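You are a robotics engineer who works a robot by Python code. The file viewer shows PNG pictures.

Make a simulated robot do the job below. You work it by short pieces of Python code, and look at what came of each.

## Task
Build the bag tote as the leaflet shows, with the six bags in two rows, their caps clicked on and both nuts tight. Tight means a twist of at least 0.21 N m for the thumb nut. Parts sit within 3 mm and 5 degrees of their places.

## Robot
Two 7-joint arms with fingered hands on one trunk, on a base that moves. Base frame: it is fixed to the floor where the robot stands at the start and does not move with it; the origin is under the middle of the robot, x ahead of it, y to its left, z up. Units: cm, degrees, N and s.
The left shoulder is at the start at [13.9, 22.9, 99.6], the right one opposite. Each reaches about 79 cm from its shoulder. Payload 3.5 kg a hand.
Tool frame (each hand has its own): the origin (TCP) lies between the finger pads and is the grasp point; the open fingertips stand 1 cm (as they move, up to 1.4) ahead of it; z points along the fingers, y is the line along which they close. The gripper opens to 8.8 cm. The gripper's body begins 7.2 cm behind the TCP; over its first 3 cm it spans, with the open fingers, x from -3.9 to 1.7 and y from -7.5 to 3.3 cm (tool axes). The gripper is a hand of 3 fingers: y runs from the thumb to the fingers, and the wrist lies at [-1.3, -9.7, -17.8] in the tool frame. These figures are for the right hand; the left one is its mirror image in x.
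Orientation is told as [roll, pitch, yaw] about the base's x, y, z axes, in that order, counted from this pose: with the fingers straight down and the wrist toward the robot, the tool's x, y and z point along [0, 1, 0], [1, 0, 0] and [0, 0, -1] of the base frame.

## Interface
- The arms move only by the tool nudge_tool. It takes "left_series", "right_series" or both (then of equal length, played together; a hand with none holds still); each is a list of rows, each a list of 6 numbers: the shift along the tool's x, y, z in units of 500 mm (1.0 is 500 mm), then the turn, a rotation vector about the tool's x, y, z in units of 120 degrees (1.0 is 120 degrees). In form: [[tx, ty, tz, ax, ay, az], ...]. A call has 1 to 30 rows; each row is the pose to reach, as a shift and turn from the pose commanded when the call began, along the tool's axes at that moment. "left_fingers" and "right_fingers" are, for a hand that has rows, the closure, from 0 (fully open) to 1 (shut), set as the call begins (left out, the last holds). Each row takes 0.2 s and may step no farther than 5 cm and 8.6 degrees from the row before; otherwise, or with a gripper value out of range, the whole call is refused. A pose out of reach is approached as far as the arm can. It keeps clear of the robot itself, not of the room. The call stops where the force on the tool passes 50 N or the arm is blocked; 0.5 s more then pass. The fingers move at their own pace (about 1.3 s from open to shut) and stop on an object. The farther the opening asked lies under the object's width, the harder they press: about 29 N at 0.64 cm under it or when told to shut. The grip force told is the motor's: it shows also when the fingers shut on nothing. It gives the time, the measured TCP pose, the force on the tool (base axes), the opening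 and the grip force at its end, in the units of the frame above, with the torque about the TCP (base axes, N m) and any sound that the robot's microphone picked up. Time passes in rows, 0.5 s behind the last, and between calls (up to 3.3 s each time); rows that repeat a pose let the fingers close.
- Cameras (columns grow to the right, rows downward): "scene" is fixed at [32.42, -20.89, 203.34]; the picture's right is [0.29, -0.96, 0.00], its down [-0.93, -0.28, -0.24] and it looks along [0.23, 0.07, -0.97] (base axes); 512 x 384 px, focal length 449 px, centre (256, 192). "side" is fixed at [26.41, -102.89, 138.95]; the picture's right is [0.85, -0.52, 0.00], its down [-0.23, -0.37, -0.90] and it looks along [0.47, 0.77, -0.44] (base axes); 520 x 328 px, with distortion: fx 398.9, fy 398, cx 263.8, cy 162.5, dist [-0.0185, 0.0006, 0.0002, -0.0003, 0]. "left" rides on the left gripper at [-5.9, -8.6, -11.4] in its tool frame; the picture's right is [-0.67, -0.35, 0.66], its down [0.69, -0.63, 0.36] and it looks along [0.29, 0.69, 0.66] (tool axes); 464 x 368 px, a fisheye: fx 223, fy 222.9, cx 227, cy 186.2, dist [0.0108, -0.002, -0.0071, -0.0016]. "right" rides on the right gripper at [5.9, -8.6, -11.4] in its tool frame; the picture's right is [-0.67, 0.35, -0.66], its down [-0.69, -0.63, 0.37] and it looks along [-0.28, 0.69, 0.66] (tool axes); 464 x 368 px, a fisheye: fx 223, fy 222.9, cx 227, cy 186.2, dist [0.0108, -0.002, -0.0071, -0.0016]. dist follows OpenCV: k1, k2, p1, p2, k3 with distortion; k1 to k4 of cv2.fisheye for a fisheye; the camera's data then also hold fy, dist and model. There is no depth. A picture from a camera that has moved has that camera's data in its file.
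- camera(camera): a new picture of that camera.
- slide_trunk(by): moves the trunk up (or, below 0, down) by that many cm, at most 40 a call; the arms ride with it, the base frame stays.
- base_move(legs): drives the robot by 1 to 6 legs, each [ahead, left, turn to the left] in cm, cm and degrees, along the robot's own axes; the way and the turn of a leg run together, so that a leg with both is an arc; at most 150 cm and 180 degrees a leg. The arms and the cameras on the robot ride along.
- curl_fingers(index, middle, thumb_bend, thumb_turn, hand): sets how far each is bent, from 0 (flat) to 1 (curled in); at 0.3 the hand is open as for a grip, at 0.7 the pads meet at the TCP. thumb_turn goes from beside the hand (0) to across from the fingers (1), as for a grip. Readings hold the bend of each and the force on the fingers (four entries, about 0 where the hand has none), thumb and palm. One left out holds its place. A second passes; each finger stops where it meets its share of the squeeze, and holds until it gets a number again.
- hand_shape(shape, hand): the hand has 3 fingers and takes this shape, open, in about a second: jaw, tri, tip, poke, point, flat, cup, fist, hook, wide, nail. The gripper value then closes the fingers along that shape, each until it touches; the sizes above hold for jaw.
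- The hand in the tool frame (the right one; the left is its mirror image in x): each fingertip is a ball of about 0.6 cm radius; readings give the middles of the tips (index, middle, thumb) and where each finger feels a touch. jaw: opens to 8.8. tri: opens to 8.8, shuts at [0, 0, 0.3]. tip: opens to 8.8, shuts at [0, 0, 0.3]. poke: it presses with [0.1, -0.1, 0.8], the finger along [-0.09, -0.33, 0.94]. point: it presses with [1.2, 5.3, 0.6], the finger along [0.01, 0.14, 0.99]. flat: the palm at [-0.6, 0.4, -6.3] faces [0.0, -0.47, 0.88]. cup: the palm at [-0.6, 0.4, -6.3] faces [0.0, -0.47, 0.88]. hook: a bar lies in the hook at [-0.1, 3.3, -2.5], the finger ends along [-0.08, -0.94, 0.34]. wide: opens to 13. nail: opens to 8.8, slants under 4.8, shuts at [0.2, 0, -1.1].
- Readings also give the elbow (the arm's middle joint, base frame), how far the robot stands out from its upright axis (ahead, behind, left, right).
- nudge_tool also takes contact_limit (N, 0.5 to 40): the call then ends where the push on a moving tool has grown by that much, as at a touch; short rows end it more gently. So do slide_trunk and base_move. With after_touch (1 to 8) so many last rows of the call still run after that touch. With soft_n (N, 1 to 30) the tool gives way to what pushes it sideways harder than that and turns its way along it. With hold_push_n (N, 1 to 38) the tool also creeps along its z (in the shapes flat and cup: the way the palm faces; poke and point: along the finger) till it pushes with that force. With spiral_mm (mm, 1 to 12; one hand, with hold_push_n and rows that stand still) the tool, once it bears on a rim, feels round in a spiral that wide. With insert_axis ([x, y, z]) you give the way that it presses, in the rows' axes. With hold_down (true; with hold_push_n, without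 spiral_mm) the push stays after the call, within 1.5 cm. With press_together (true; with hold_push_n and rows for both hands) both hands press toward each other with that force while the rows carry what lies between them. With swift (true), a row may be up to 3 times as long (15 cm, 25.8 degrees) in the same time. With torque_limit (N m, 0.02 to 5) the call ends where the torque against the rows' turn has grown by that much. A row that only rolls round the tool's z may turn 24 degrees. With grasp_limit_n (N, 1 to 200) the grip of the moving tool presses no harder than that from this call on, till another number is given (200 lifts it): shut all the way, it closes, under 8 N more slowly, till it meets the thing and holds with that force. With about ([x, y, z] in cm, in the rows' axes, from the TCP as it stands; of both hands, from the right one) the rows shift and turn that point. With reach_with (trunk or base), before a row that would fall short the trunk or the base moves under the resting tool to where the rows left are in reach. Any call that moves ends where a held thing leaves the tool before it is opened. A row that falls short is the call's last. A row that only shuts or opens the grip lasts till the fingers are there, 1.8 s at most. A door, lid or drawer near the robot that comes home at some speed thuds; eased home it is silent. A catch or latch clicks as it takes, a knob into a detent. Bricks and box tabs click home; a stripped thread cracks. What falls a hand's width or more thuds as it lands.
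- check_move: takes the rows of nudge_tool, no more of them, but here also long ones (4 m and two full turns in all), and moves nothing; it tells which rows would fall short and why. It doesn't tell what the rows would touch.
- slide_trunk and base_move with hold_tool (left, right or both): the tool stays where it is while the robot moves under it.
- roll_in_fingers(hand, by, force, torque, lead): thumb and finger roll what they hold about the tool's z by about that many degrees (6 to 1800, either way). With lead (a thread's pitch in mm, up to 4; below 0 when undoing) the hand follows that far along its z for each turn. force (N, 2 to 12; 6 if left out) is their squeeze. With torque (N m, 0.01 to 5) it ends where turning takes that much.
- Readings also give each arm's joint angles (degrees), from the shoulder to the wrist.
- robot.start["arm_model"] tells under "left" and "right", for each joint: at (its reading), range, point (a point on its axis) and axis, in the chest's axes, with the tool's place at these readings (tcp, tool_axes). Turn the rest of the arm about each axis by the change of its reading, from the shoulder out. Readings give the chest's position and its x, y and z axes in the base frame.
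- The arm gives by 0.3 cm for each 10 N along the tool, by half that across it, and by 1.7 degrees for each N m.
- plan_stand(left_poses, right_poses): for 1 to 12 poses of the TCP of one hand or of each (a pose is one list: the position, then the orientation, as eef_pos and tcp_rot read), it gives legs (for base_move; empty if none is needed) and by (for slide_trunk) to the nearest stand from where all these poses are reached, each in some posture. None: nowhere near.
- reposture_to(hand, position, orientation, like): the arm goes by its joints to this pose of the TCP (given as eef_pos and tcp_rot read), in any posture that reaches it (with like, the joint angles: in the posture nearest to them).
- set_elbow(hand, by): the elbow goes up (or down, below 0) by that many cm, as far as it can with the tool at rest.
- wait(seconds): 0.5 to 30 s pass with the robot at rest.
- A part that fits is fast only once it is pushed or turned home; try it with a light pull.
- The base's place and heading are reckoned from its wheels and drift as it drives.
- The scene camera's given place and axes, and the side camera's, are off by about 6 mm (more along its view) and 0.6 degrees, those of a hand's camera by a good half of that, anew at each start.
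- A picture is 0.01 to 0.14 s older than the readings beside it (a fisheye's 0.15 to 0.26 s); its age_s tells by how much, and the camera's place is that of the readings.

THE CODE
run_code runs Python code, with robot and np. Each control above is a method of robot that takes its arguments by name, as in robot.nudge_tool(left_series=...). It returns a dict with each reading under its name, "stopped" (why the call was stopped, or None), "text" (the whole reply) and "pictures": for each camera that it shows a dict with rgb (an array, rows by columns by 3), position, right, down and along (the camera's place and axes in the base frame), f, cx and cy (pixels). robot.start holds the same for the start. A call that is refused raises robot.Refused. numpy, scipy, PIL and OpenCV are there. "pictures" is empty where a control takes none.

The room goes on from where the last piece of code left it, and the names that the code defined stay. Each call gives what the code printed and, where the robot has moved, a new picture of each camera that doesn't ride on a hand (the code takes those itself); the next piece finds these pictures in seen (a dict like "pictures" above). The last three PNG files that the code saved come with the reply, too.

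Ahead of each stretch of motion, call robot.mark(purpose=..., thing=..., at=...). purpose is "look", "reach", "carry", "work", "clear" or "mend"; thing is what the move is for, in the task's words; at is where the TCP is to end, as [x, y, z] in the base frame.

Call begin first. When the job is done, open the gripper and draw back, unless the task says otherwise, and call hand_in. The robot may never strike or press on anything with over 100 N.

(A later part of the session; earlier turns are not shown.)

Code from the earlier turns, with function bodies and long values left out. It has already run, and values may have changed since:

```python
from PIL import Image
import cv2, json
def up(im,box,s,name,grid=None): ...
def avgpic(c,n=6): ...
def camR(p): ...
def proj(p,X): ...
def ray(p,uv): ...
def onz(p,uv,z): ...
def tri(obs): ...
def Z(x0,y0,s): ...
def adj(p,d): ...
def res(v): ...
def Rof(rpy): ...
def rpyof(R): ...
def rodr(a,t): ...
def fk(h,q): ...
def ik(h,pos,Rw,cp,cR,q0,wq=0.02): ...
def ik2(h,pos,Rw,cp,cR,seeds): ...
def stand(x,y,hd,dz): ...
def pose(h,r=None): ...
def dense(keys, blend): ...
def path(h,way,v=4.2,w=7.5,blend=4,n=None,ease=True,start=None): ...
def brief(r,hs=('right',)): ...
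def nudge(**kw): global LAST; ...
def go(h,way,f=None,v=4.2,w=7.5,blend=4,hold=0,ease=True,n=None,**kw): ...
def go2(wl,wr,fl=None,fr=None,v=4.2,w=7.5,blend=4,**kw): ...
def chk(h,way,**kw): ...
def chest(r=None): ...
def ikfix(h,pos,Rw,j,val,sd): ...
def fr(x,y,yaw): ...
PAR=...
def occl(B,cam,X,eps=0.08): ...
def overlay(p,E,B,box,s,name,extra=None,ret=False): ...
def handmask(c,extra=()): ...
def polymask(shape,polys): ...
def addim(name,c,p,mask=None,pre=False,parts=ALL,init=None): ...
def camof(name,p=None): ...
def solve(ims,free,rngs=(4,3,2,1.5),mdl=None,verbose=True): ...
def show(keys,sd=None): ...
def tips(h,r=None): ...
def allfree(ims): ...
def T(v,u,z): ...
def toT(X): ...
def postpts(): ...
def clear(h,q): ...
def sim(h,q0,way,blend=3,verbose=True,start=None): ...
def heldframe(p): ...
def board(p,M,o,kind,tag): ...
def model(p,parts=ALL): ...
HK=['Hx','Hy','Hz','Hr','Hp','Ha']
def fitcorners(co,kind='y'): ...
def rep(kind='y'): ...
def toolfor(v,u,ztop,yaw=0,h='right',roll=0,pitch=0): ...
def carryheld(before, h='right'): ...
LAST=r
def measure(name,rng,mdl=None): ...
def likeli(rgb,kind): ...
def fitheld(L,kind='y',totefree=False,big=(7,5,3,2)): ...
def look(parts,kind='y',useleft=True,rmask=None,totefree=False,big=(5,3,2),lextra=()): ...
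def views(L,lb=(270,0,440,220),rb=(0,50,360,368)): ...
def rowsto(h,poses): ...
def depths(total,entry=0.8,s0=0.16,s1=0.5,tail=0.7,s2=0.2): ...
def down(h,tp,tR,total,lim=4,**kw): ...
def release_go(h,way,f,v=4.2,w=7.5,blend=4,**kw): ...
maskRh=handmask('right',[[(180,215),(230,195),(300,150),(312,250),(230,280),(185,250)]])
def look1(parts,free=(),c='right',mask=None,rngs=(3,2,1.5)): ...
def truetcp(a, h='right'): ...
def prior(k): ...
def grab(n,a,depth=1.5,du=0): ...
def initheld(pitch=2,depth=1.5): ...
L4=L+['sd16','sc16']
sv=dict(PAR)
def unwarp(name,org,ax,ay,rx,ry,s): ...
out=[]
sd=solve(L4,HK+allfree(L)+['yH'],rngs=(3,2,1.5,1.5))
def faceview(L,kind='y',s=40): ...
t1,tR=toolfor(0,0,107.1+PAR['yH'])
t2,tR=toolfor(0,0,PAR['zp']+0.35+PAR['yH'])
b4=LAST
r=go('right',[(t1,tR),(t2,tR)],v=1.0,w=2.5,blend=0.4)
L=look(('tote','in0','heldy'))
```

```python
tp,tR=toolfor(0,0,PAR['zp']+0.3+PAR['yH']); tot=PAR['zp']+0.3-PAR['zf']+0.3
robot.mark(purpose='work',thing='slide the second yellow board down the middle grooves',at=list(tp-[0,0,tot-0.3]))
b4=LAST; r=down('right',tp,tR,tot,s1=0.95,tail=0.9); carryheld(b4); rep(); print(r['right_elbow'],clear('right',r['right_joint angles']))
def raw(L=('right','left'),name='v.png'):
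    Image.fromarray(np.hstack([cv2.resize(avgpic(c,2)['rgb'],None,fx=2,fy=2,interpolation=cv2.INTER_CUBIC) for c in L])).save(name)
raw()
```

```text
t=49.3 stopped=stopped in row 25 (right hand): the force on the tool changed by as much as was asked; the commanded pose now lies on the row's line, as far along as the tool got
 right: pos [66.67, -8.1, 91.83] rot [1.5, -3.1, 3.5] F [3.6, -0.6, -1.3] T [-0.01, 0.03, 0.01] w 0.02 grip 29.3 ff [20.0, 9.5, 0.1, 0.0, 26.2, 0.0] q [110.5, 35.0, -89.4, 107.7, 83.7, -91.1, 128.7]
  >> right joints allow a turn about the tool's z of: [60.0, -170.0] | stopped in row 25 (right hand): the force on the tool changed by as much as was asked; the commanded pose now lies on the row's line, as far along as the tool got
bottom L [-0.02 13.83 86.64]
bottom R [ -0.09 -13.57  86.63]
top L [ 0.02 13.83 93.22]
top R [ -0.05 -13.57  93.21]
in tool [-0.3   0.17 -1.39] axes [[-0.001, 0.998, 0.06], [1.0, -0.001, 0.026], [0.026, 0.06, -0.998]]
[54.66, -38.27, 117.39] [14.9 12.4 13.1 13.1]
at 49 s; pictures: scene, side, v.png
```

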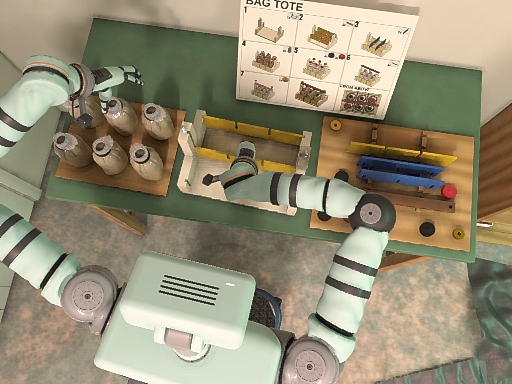

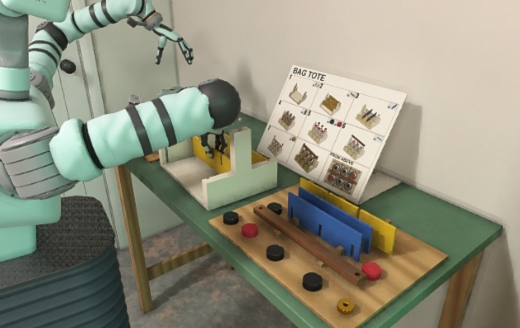

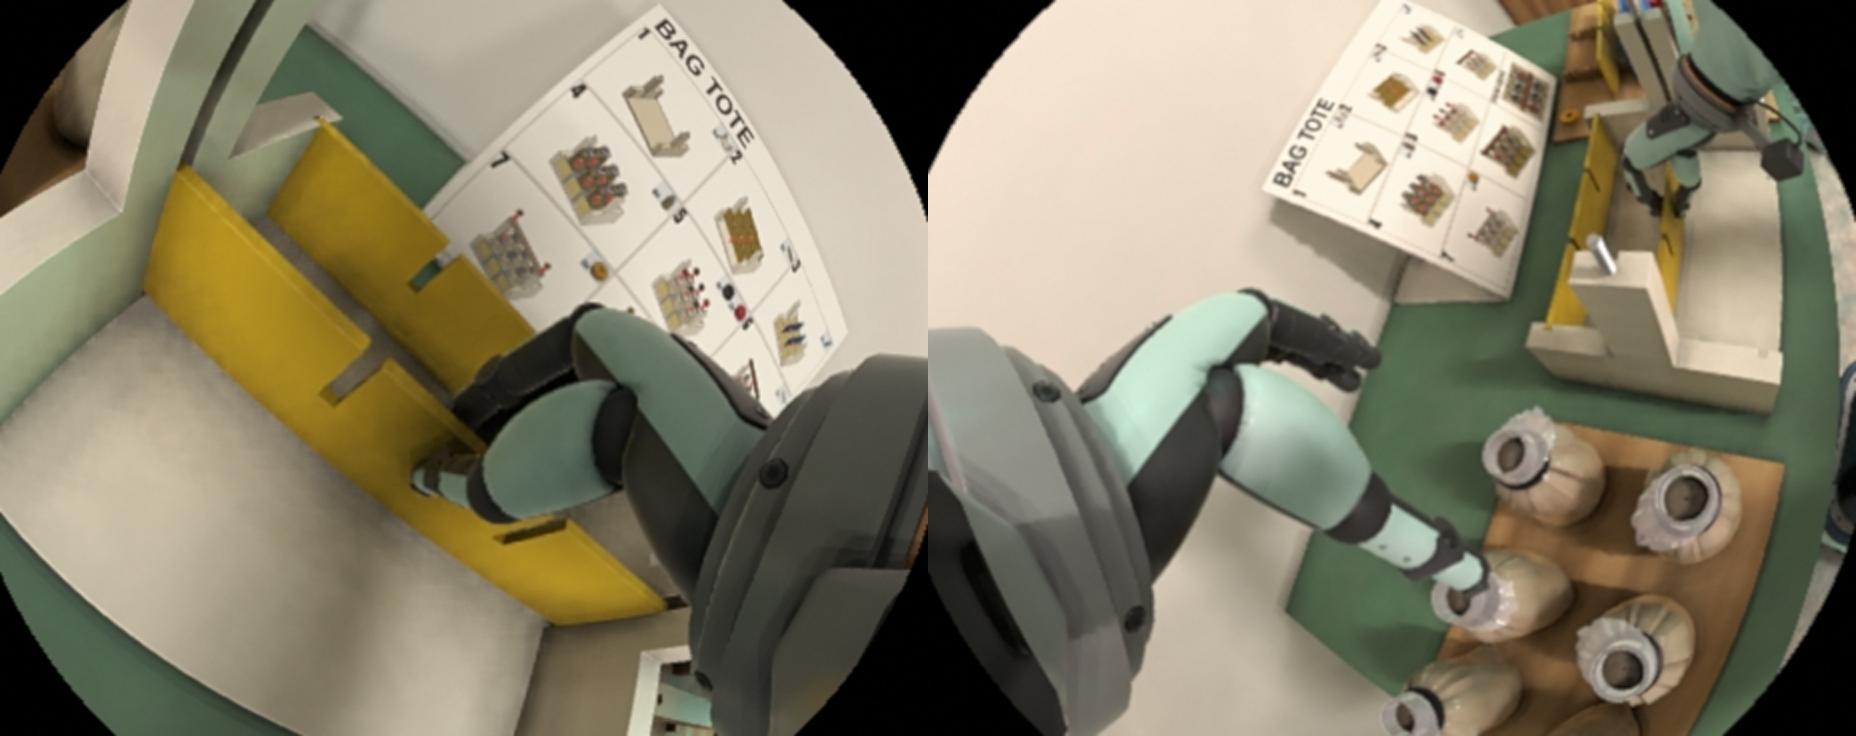

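```python
p,R=pose('right')
b4=LAST; r=nudge(right_series=rowsto('right',[(p+[0.12,0,-d],R) for d in (0.1,0.3,0.5,0.65,0.8,0.95,1.1)]),contact_limit=6); carryheld(b4); rep()
```

```text
t=50.9 stopped=None
 right: pos [66.73, -8.25, 91.01] rot [1.7, -3.2, 3.4] F [2.3, -1.4, 3.6] T [0.04, -0.01, -0.03] w 0.03 grip 28.9 ff [20.0, 9.5, 0.1, 0.0, 27.8, 0.0] q [109.4, 34.6, -89.9, 107.4, 82.1, -90.7, 128.9]
  >> right joints allow a turn about the tool's z of: [60.0, -170.0]
bottom L [ 0.06 13.7  85.87]
bottom R [ -0.05 -13.7   85.76]
top L [ 0.09 13.67 92.45]
top R [ -0.02 -13.73  92.34]
in tool [-0.3   0.17 -1.39] axes [[-0.001, 0.998, 0.06], [1.0, -0.001, 0.026], [0.026, 0.06, -0.998]]
at 51 s; pictures: scene, side
```

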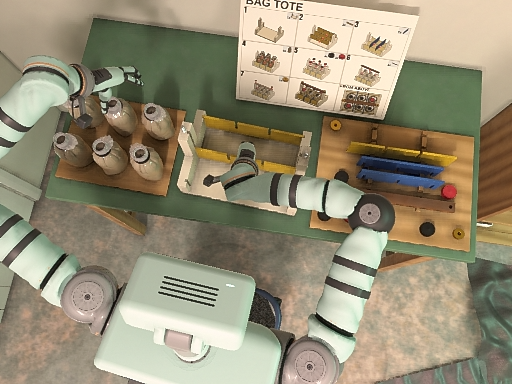

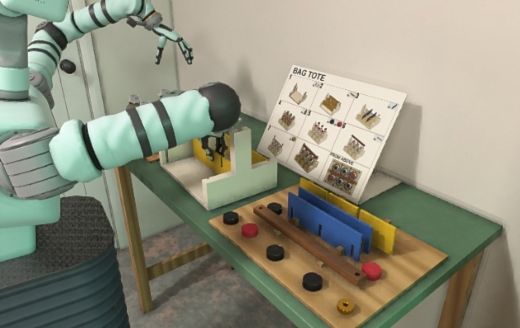

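```python
p0,Ra=pose('right'); n='y1'
hov=[PAR[n+'x']+0.1,PAR[n+'y'],PAR['yz']+2.0]
way=[(p0+[0,0,12],Ra),(T(9,-13,105),[0,0,5]),([hov[0],hov[1]+2,102],[0,0,7.1]),(hov,[0,0,7.1])]
sim('right',LAST['right_joint angles'],way,blend=5)
robot.mark(purpose='reach',thing='third yellow board',at=hov)
r=release_go('right',way,0.8,blend=5); print(r['right_elbow'])
a=look1(('tray','y1','b2','b1','leaf'),mask=maskRh); print(truetcp(a)[0],np.array(hov))
views([a],rb=(0,60,400,368))
```

```text
[ 85.  77. -71.  82. 100. -61.  38.] elbow [ 43.3  -58.91 113.51] min clear [15.6 13.2 11.9 10.5] margin 36
t=56.7 stopped=None
 right: pos [80.54, -47.28, 94.43] rot [0.0, 0.0, 7.3] F [-0.1, 0.1, 0.1] T [-0.05, -0.04, -0.01] w 1.88 grip 0.1 ff [0.1, 0.0, 0.0, 0.1, 0.0, 0.0] q [86.5, 77.3, -71.2, 82.8, 100.4, -61.2, 38.7]
  >> right joints allow a turn about the tool's z of: [120.0, -70.0]
[43.48, -58.96, 113.19]
{'r18': (273, 0.22)}
r18 [ 0.15  0.02 -0.13 -0.07 -0.02  0.03]
[ 80.49 -47.37  94.6 ] [ 80.37 -47.38  94.45]
at 57 s; pictures: scene, side, v.png
```

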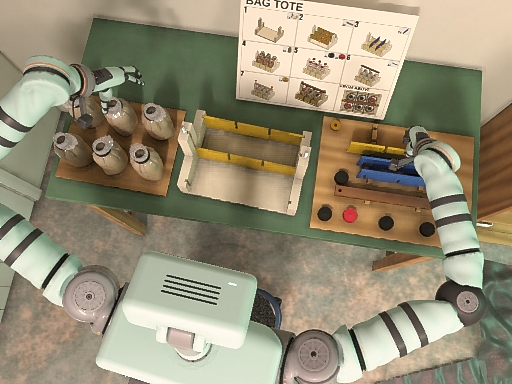

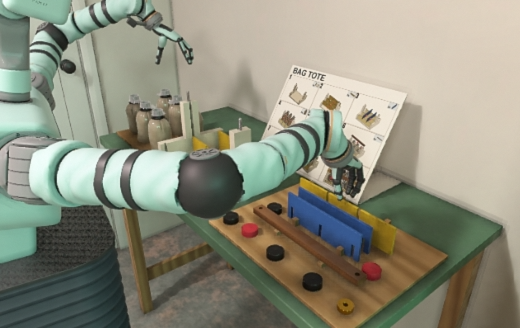

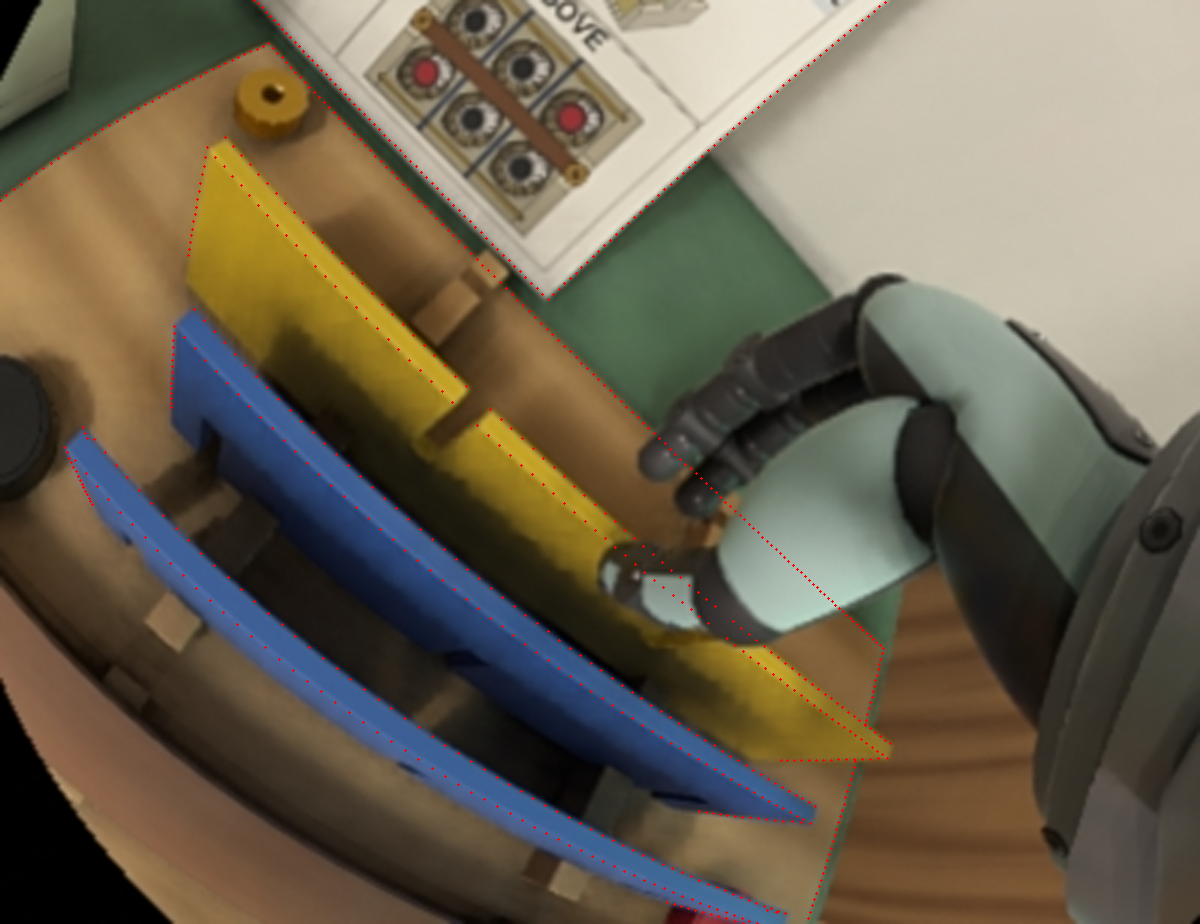

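```python
r=grab('y1',a)
p0,Ra=pose('right')
way=[(p0+[0,0,11.5],Ra),(T(-8.5,-33,102.5),[0.8,-1.5,5]),(T(-9,-6,101.5),[1.5,-3,3.5]),(T(-9,0,99.6),[1.5,-3,3.2])]
sim('right',LAST['right_joint angles'],way+[(T(-9,0,91),[1.5,-3,3.2])],blend=4)
rr=robot.check_move(right_series=path('right',way+[(T(-9,0,91),[1.5,-3,3.2])],blend=4)); print(rr['text'][:300])
if not r['stopped'] and 'every row is in reach' in rr['text']:
    robot.mark(purpose='carry',thing='third yellow board to the near grooves',at=list(way[-1][0]))
    r=go('right',way,blend=4,v=4.0); print(r['right_elbow'],r['right_fingertips'],r.get('right_touch'))
    initheld(pitch=3); PAR['Hr']-=1.5
    L=look(('tote','in0','in1','heldy'),big=(10,7,5,3,2)); rep(); views(L,lb=(290,0,464,220)); faceview(L)
```

```text
t=59.4 stopped=None
 right: pos [80.39, -47.19, 90.86] rot [0.0, 0.0, 7.3] F [0.0, 0.3, -0.1] T [0.02, -0.01, 0.0] w 1.88 grip 0.1 ff [0.0, 0.1, 0.0, 0.1, 0.0, 0.1] q [82.7, 76.2, -71.7, 83.2, 96.3, -56.6, 39.0]
  >> right joints allow a turn about the tool's z of: [120.0, -70.0]
t=60.9 stopped=None
 right: pos [80.44, -47.23, 90.86] rot [0.0, -0.1, 7.4] F [1.7, 0.3, -0.1] T [-0.01, 0.0, 0.02] w 0.17 grip 29.4 ff [17.5, 9.7, 0.0, 0.0, 26.3, 0.1] q [82.7, 76.2, -71.7, 83.1, 96.3, -56.6, 38.9]
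  >> right joints allow a turn about the tool's z of: [120.0, -70.0]
[[0.39, 0.39, 0.24], [-0.92, 0.54, 0.31], [-0.04, -0.79, 0.04]] [[0.47, 0.17, 0.3], [-0.94, 0.12, 0.39], [0.02, -0.4, 0.1]]
[ 110.   34.  -87.  125.   89. -107.  150.] elbow [ 54.72 -38.05 116.54] min clear [16.2 15.9 18.  17.2] margin 4
every row is in reach
right fingertips at the last pose, as now bent (base frame): [[58.4, -8.7, 90.5], [58.6, -10.1, 90.5], [57.2, -9.1, 90.7]]
t=65.9 stopped=None
 right: pos [57.93, -9.03, 99.48] rot [1.4, -3.0, 2.9] F [0.5, 0.3, -0.6] T [0.02, -0.02, 0.01] w 0.16 grip 29.0 ff [15.9, 10.7, 0.0, 0.0, 26.5, 0.1] q [118.8, 38.9, -81.3, 123.5, 102.0, -106.8, 144.1]
  >> right joints allow a turn about the tool's z of: [70.0, -150.0]
[52.64, -39.27, 122.45] [[0.52, 0.43, 0.23], [-0.7, 0.48, 0.26], [-0.04, -0.79, 0.04]] [[0.52, 0.03, 0.24], [-0.68, 0.25, 0.35], [0.0, -0.45, 0.18]]
{'r19': (91, 0.31), 'l19': (93, 0.51)}
Hx=57.73, Hy=-9.10, Hz=101.40, Hr=1.52, Hp=1.34, Ha=3.34
{'r19': (434, 0.17), 'l19': (370, 0.18)}
Hx=57.80±0.02, Hy=-9.12±0.02, Hz=101.06±0.02, Hr=2.62±0.09, Hp=1.11±0.15, Ha=4.23±0.07, tx=66.81, ty=-8.56, tyaw=3.70
r19 [-0.16 -0.04  0.03  0.23 -0.23 -0.17]
l19 [ 0.01 -0.05 -0.03 -0.01  0.11  0.03]
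bottom L [-9.26 14.   95.12]
bottom R [ -9.04 -13.37  93.87]
top L [ -9.14  13.7  101.69]
top R [ -8.91 -13.67 100.44]
in tool [-0.05 -0.05 -1.59] axes [[0.022, 0.997, 0.072], [1.0, -0.02, -0.022], [-0.021, 0.073, -0.997]]
at 66 s; pictures: scene, side, v.png, f.png
```

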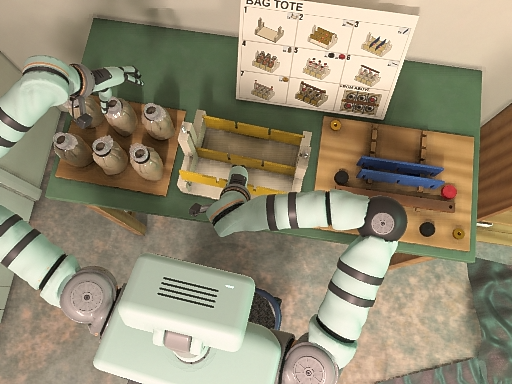

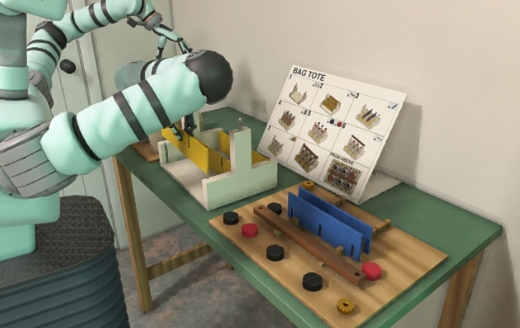

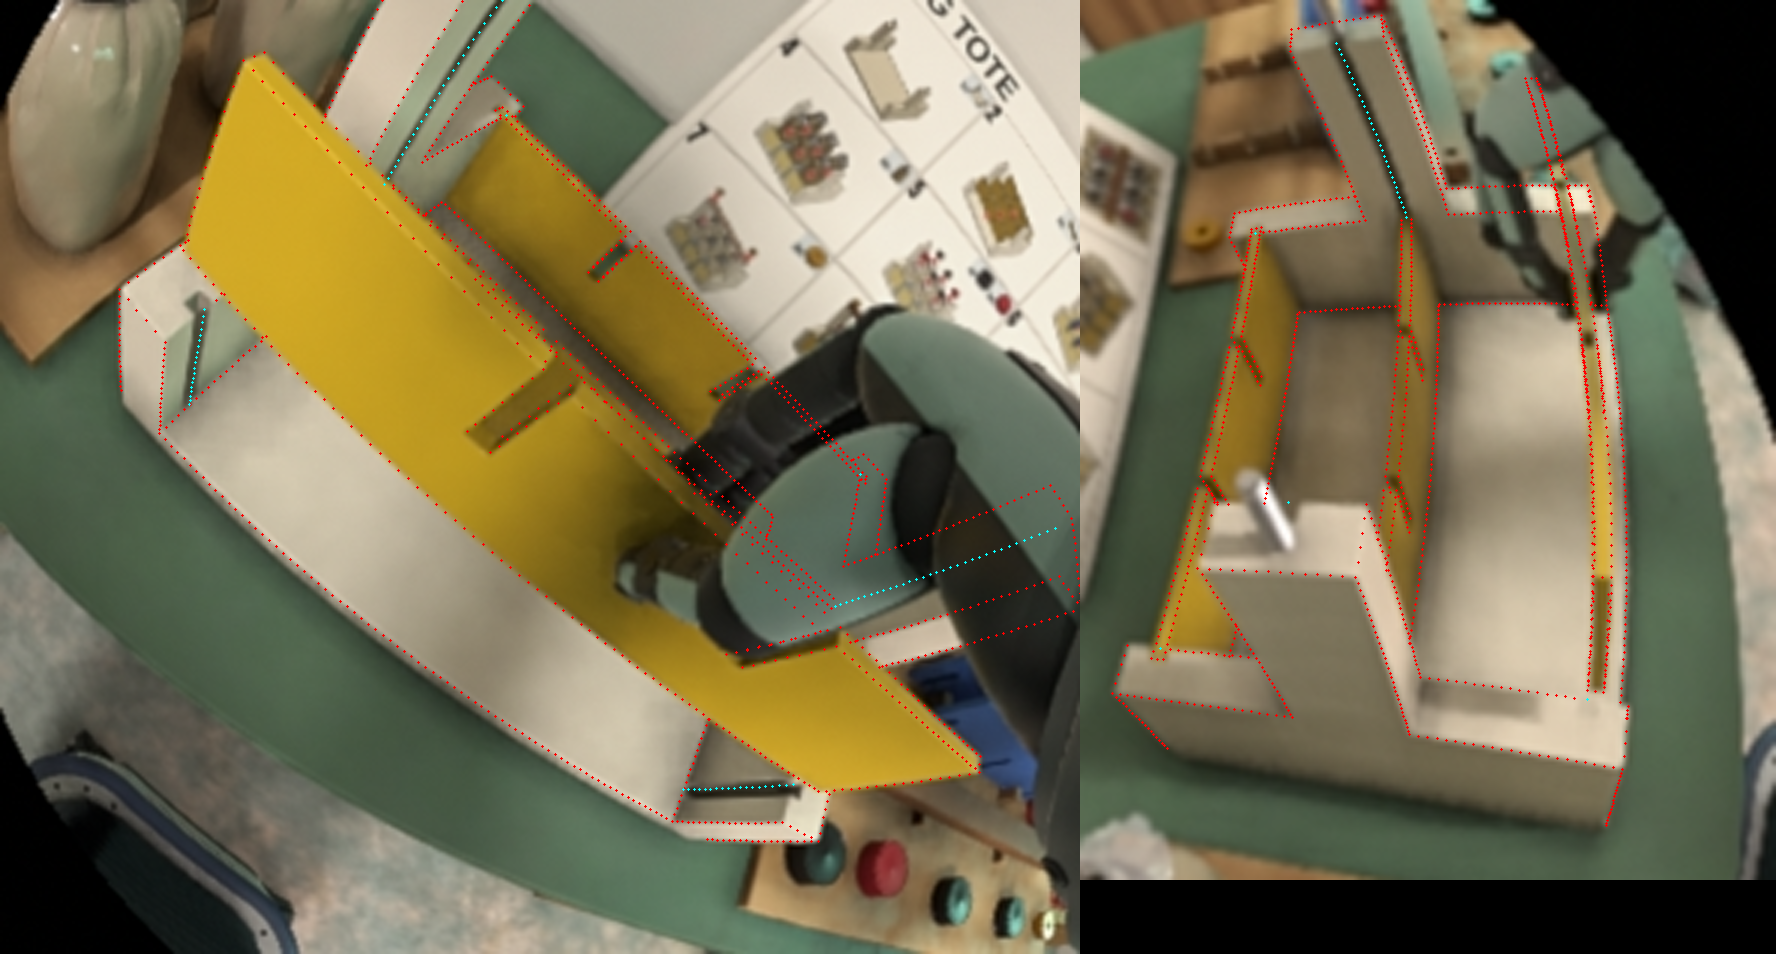

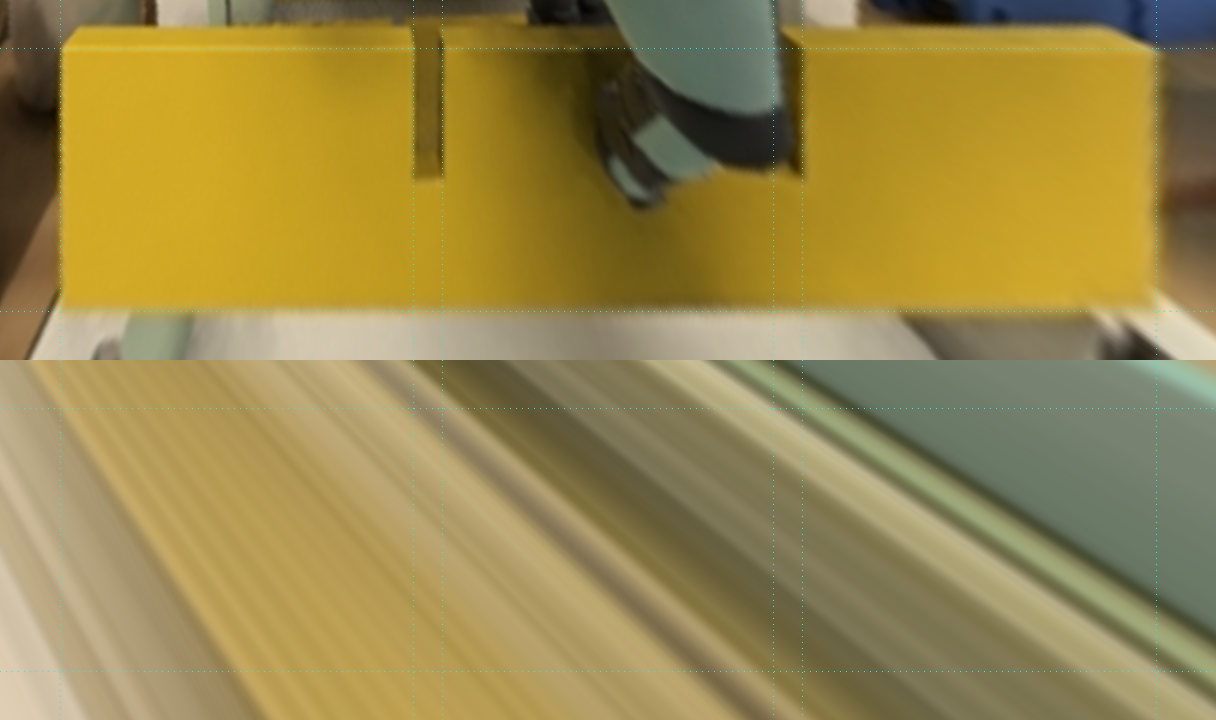

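```python
t1,tR=toolfor(-9,0,PAR['zl']+1.2+PAR['yH']); t2,tR=toolfor(-9,0,PAR['zl']+0.35+PAR['yH']); print(t2,rpyof(tR))
robot.mark(purpose='carry',thing='third yellow board into the near grooves',at=list(t2))
b4=LAST; r=go('right',[(t1,tR),(t2,tR)],v=0.8,w=2.5,blend=0.4); carryheld(b4); print(r['right_fingertips'])
L=look(('tote','in0','in1','heldy'),totefree=True); rep(); views(L,lb=(290,0,464,220))
```

```text
[57.99 -9.12 97.95] [-1.2  -4.16  2.56]
t=67.3 stopped=None
 right: pos [58.05, -9.18, 97.93] rot [-1.0, -4.4, 2.5] F [-0.3, 0.8, -1.8] T [0.01, -0.03, 0.01] w 0.12 grip 29.1 ff [16.1, 10.6, 0.1, 0.1, 26.6, 0.1] q [119.2, 36.6, -84.4, 123.5, 100.7, -108.4, 146.8]
  >> right joints allow a turn about the tool's z of: [60.0, -160.0]
[[0.52, 0.43, 0.23], [-0.7, 0.48, 0.26], [-0.04, -0.79, 0.04]]
{'r20': (89, 0.35), 'l20': (95, 0.29)}
Hx=57.82, Hy=-9.17, Hz=99.50, Hr=0.13, Hp=-0.64, Ha=3.09
{'r20': (455, 0.16), 'l20': (372, 0.18)}
Hx=57.88±0.07, Hy=-9.20±0.07, Hz=99.52±0.02, Hr=0.35±0.09, Hp=-0.16±0.16, Ha=3.54±0.10, tx=66.85±0.07, ty=-8.53±0.07, tyaw=3.78±0.10
r20 [ 0.01 -0.07 -0.05 -0.06 -0.12  0.05]
l20 [ 0.   -0.06 -0.02 -0.08  0.05 -0.01]
bottom L [-8.92 13.67 93.02]
bottom R [ -9.04 -13.73  92.86]
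top L [-8.94 13.63 99.6 ]
top R [ -9.06 -13.77  99.43]
in tool [-0.04 -0.05 -1.6 ] axes [[0.019, 0.997, 0.074], [1.0, -0.018, -0.025], [-0.023, 0.074, -0.997]]
at 67 s; pictures: scene, side, v.png
```

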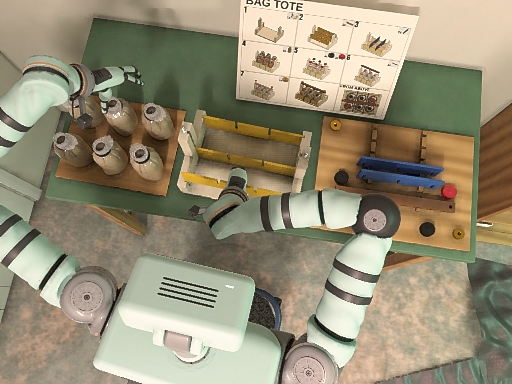

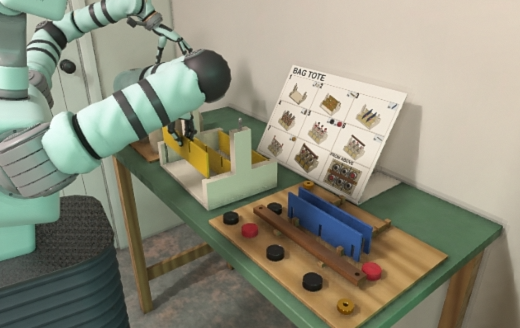

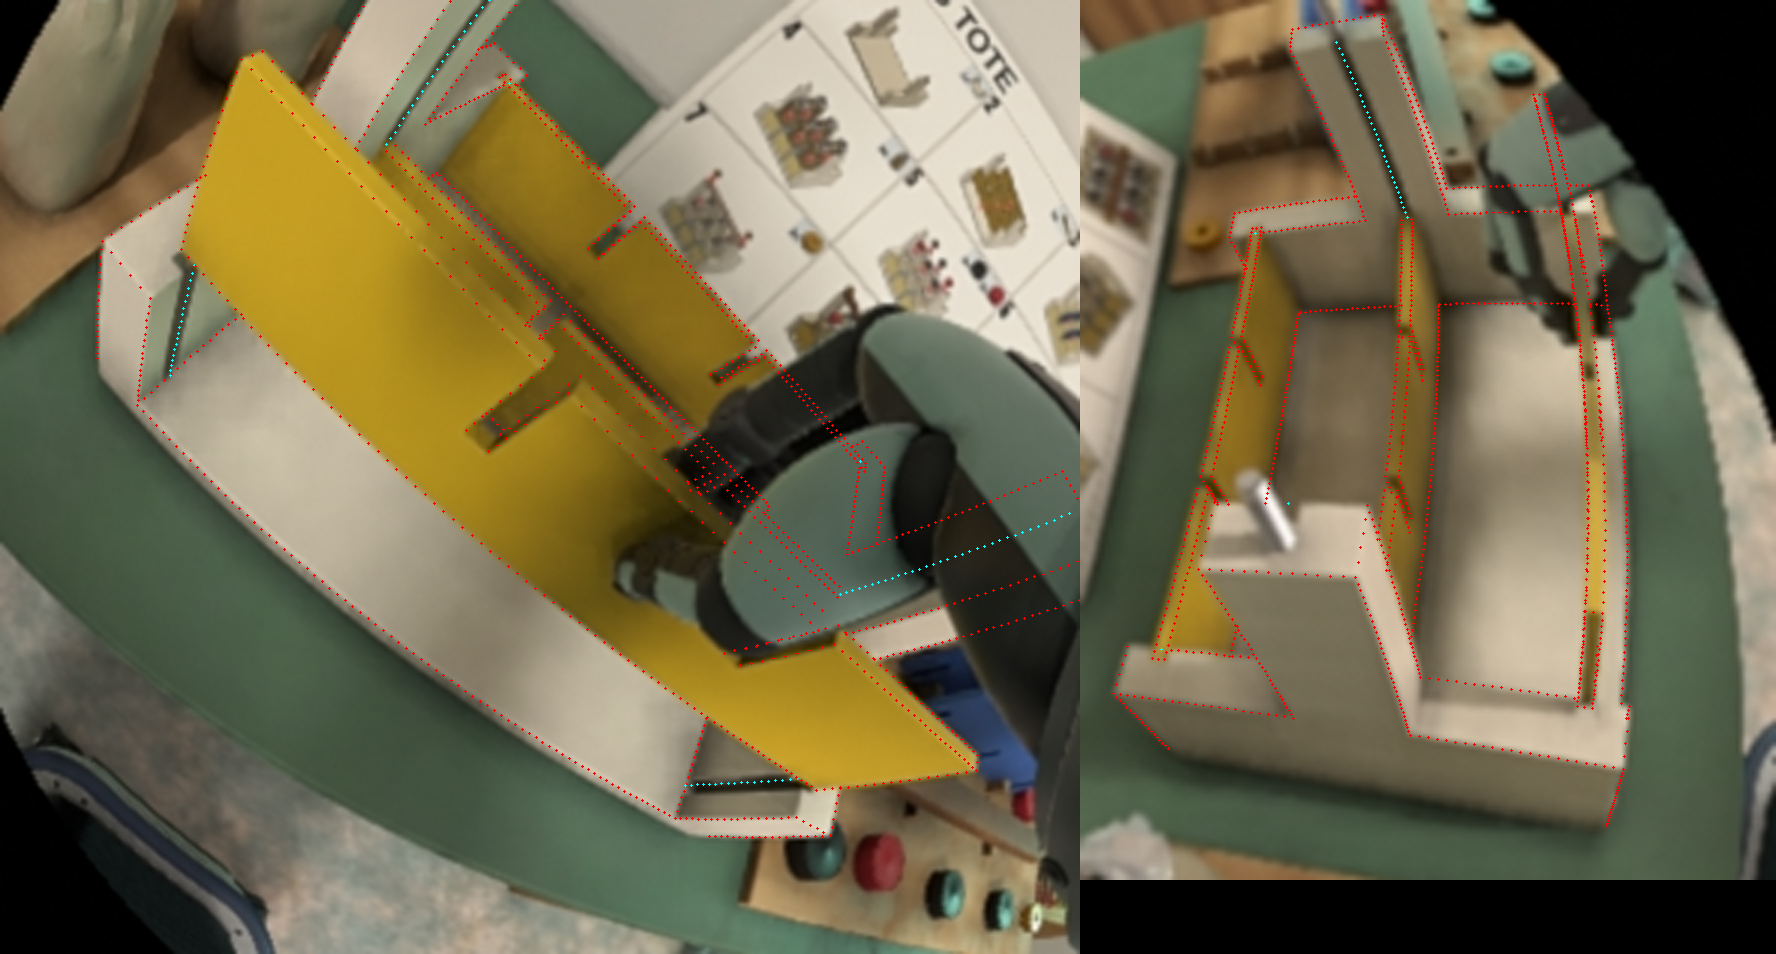

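```python
tp,tR=toolfor(-9,0,PAR['zl']+0.28+PAR['yH']); tot=PAR['zl']+0.28-PAR['zf']+0.4
robot.mark(purpose='work',thing='slide the third yellow board down the near grooves',at=list(tp-[0,0,tot-0.4]))
b4=LAST; r=down('right',tp,tR,tot,lim=5,s1=0.5,tail=0.9); carryheld(b4); rep(); raw()
```

```text
t=72.2 stopped=stopped in row 22 (right hand): the force on the tool changed by as much as was asked; the commanded pose now lies on the row's line, as far along as the tool got
 right: pos [58.14, -9.12, 91.11] rot [-1.6, -4.3, 3.0] F [0.1, 0.6, -1.0] T [0.01, 0.0, 0.03] w 0.16 grip 29.5 ff [15.9, 10.8, 0.0, 0.1, 26.7, 0.1] q [112.5, 32.4, -89.9, 123.8, 90.7, -108.4, 150.9]
  >> right joints allow a turn about the tool's z of: [20.0, -180.0] | stopped in row 22 (right hand): the force on the tool changed by as much as was asked; the commanded pose now lies on the row's line, as far along as the tool got
bottom L [-8.95 13.67 86.06]
bottom R [ -8.84 -13.73  86.18]
top L [-8.95 13.7  92.64]
top R [ -8.85 -13.7   92.76]
in tool [-0.04 -0.05 -1.6 ] axes [[0.019, 0.997, 0.074], [1.0, -0.018, -0.025], [-0.023, 0.074, -0.997]]
at 72 s; pictures: scene, side, v.png
```

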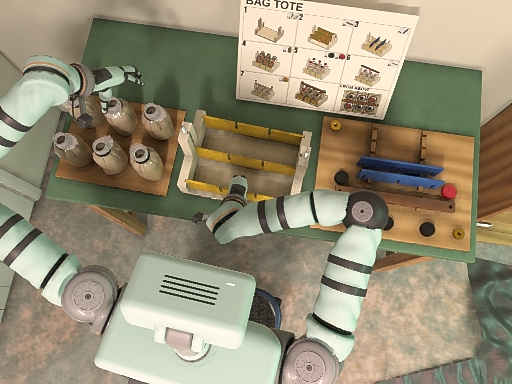

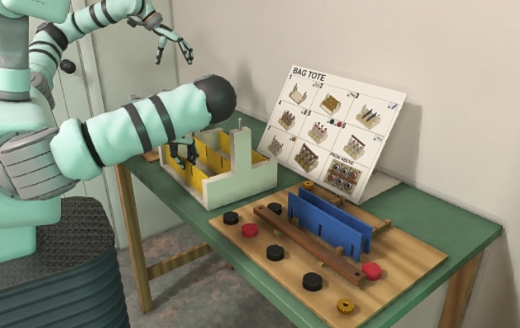

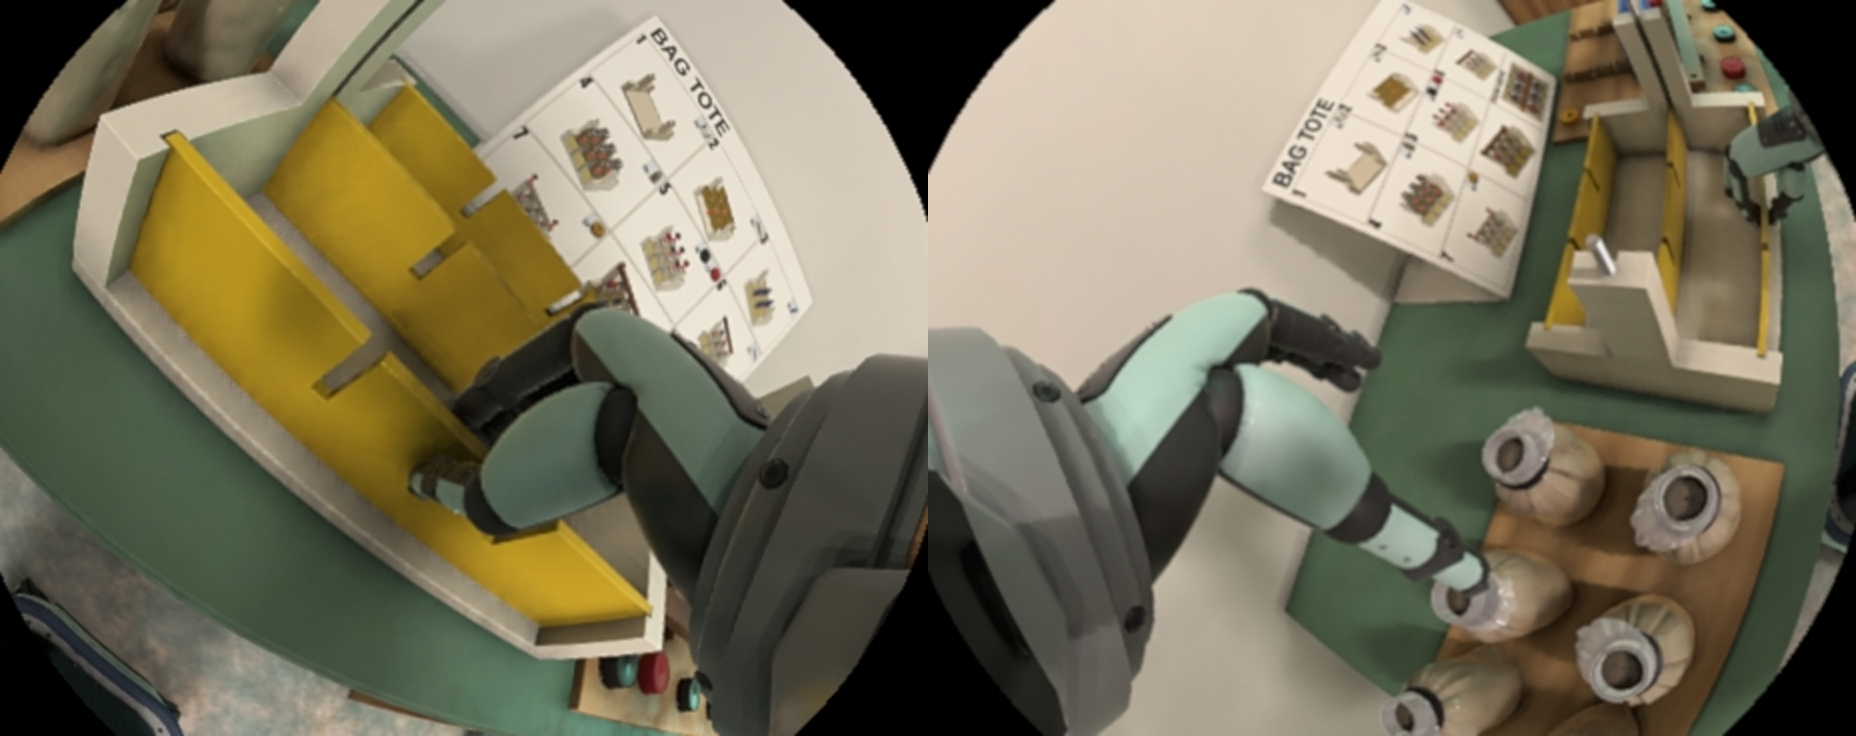

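```python
def handclear(p,R,h='right'):
    s=1 if h=='right' else -1; PP=postpts(); out={}
    for nm,c_,rad in [('knuckle',(-.5,2.5,-5.5),2.5),('palm',(-1,-3,-9),3.2),('flange',(-1.3,-7,-13),4.2),('wrist',(-1.3,-9.7,-17.8),4.8),('cam',(5.9,-8.6,-11.4),2.4)]:
        X=p+R@(np.array(c_)*[s,1,1]); out[nm]=round(float(np.linalg.norm(PP-X,axis=1).min()-rad),1)
    return out
def rackgrasp(n,du,tilt,depth=1.6):
    M,o=fr(PAR[n+'x'],PAR[n+'y'],PAR[n+'a']); return o+M@[0.05,du,PAR['bz']-depth],Rof([-tilt,0,PAR[n+'a']])
p0,Ra=pose('right')
for tilt,du in [(20,4.5),(25,4.5),(25,3)]:
    g,gR=rackgrasp('b2',du,tilt)
    way=[(p0+[0,0,11],Ra),(T(-9.5,-24,103),[-8,0,5]),(g+[-2,0,11],gR),(g+[0,0,3.6],gR)]
    print(tilt,du); q=sim('right',LAST['right_joint angles'],way+[(g,gR)],blend=5); print(handclear(g,gR))
    for u in (4.5,-4.5):
        tR=Rof([-tilt,0,93.8]); tp=T(-du,u,91.0)
        w2=[(g+[0,0,11],gR),(T(-12,-27,104),[-tilt,0,60]),(T(-12,u-5,104),tR),(tp+[0,0,8],tR),(tp,tR)]
        sim('right',q,w2,blend=5,start=(g,gR)); print('   ',u,handclear(tp,tR))
```

```text
20 4.5
[ 85.  75. -75. 103.  75. -78.  67.] elbow [ 44.21 -58.42 112.45] min clear [17.7 16.2 16.2 16.9] margin 5
{'knuckle': 17.2, 'palm': 14.8, 'flange': 12.9, 'wrist': 11.4, 'cam': 8.6}
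[ 92.  39. -72. 110.  86. -60.  11.] elbow [ 54.22 -42.88 108.46] min clear [13.5  9.3 11.9 12.5] margin 3
    4.5 {'knuckle': 4.8, 'palm': 9.3, 'flange': 7.7, 'wrist': 6.7, 'cam': 12.3}
[ 87.  55. -70. 118.  92. -56.  -0.] elbow [ 50.71 -51.09 109.15] min clear [21.8  8.8  6.4  5.9] margin 4
    -4.5 {'knuckle': 9.3, 'palm': 3.9, 'flange': 1.4, 'wrist': 3.6, 'cam': 9.2}
25 4.5
[ 86.  73. -76. 104.  73. -83.  70.] elbow [ 44.91 -57.83 112.37] min clear [17.7 14.7 14.7 15.8] margin 5
{'knuckle': 16.8, 'palm': 14.1, 'flange': 11.8, 'wrist': 9.9, 'cam': 7.9}
[ 92.  39. -72. 113.  78. -60.  15.] elbow [ 54.15 -43.1  108.28] min clear [13.8 10.  12.6 13. ] margin 0
    4.5 {'knuckle': 5.0, 'palm': 9.5, 'flange': 8.3, 'wrist': 7.5, 'cam': 12.9}
[ 86.  56. -70. 122.  83. -55.   3.] elbow [ 50.47 -51.46 109.07] min clear [22.2  9.9  7.4  6.9] margin 1
    -4.5 {'knuckle': 9.4, 'palm': 4.4, 'flange': 2.4, 'wrist': 4.6, 'cam': 9.9}
25 3
[ 85.  75. -76. 103.  72. -81.  67.] elbow [ 44.26 -58.38 112.44] min clear [17.7 16.1 16.1 17.3] margin 5
{'knuckle': 18.2, 'palm': 15.6, 'flange': 13.3, 'wrist': 11.3, 'cam': 9.4}
[ 91.  39. -72. 110.  80. -59.  11.] elbow [ 54.21 -42.87 108.2 ] min clear [13.4  9.  11.7 12.3] margin 0
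    4.5 {'knuckle': 4.3, 'palm': 9.0, 'flange': 7.6, 'wrist': 6.5, 'cam': 11.7}
[ 87.  55. -70. 118.  86. -54.  -0.] elbow [ 50.72 -51.07 109.  ] min clear [21.7  8.5  6.   5.5] margin 1
    -4.5 {'knuckle': 9.0, 'palm': 3.5, 'flange': 1.0, 'wrist': 3.3, 'cam': 8.4}
at 72 s; pictures: none, as the robot has not moved
```

```python
g,gR=rackgrasp('b2',4.5,25)
way=[(p0+[0,0,12],Ra),(T(-7.5,-20,105),[-4,0,5]),(g+[-2,0,11],gR),(g+[0,0,3.8],gR)]
sim('right',LAST['right_joint angles'],way,blend=5)
rr=robot.check_move(right_series=path('right',way+[(g,gR)],blend=5)); print(rr['text'][:300])
if 'every row is in reach' in rr['text']:
    robot.mark(purpose='reach',thing='first blue divider',at=list(way[-1][0]))
    r=release_go('right',way,0.8,blend=5); print(r['right_elbow'])
    a=look1(('tray','b2','b1','leaf','tote','handle'),mask=maskRh); print(truetcp(a)[0],way[-1][0])
    views([a],rb=(0,0,464,368))
```

```text
[ 88.  75. -73. 104.  78. -87.  67.] elbow [ 44.59 -57.96 113.56] min clear [17.7 16.1 16.  16.2] margin 11
every row is in reach
right fingertips at the last pose, as now bent (base frame): [[76.5, -43.0, 90.2], [76.8, -44.2, 90.7], [75.5, -43.5, 90.4]]
t=77.1 stopped=None
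 right: pos [76.16, -43.48, 94.33] rot [-25.1, 0.0, 7.1] F [-0.1, 0.3, 0.1] T [-0.01, 0.01, 0.01] w 1.69 grip 0.1 ff [0.0, 0.0, 0.0, 0.0, 0.0, 0.0] q [88.2, 74.4, -72.6, 104.5, 78.1, -87.6, 67.8]
  >> right joints allow a turn about the tool's z of: [70.0, -130.0]
[44.91, -58.25, 113.68]
{'r21': (178, 0.19)}
r21 [-0.14 -0.18  0.01 -0.17 -0.16  0.13]
[ 76.15 -43.31  94.17] [ 76.27 -43.39  94.63]
at 77 s; pictures: scene, side, v.png
```

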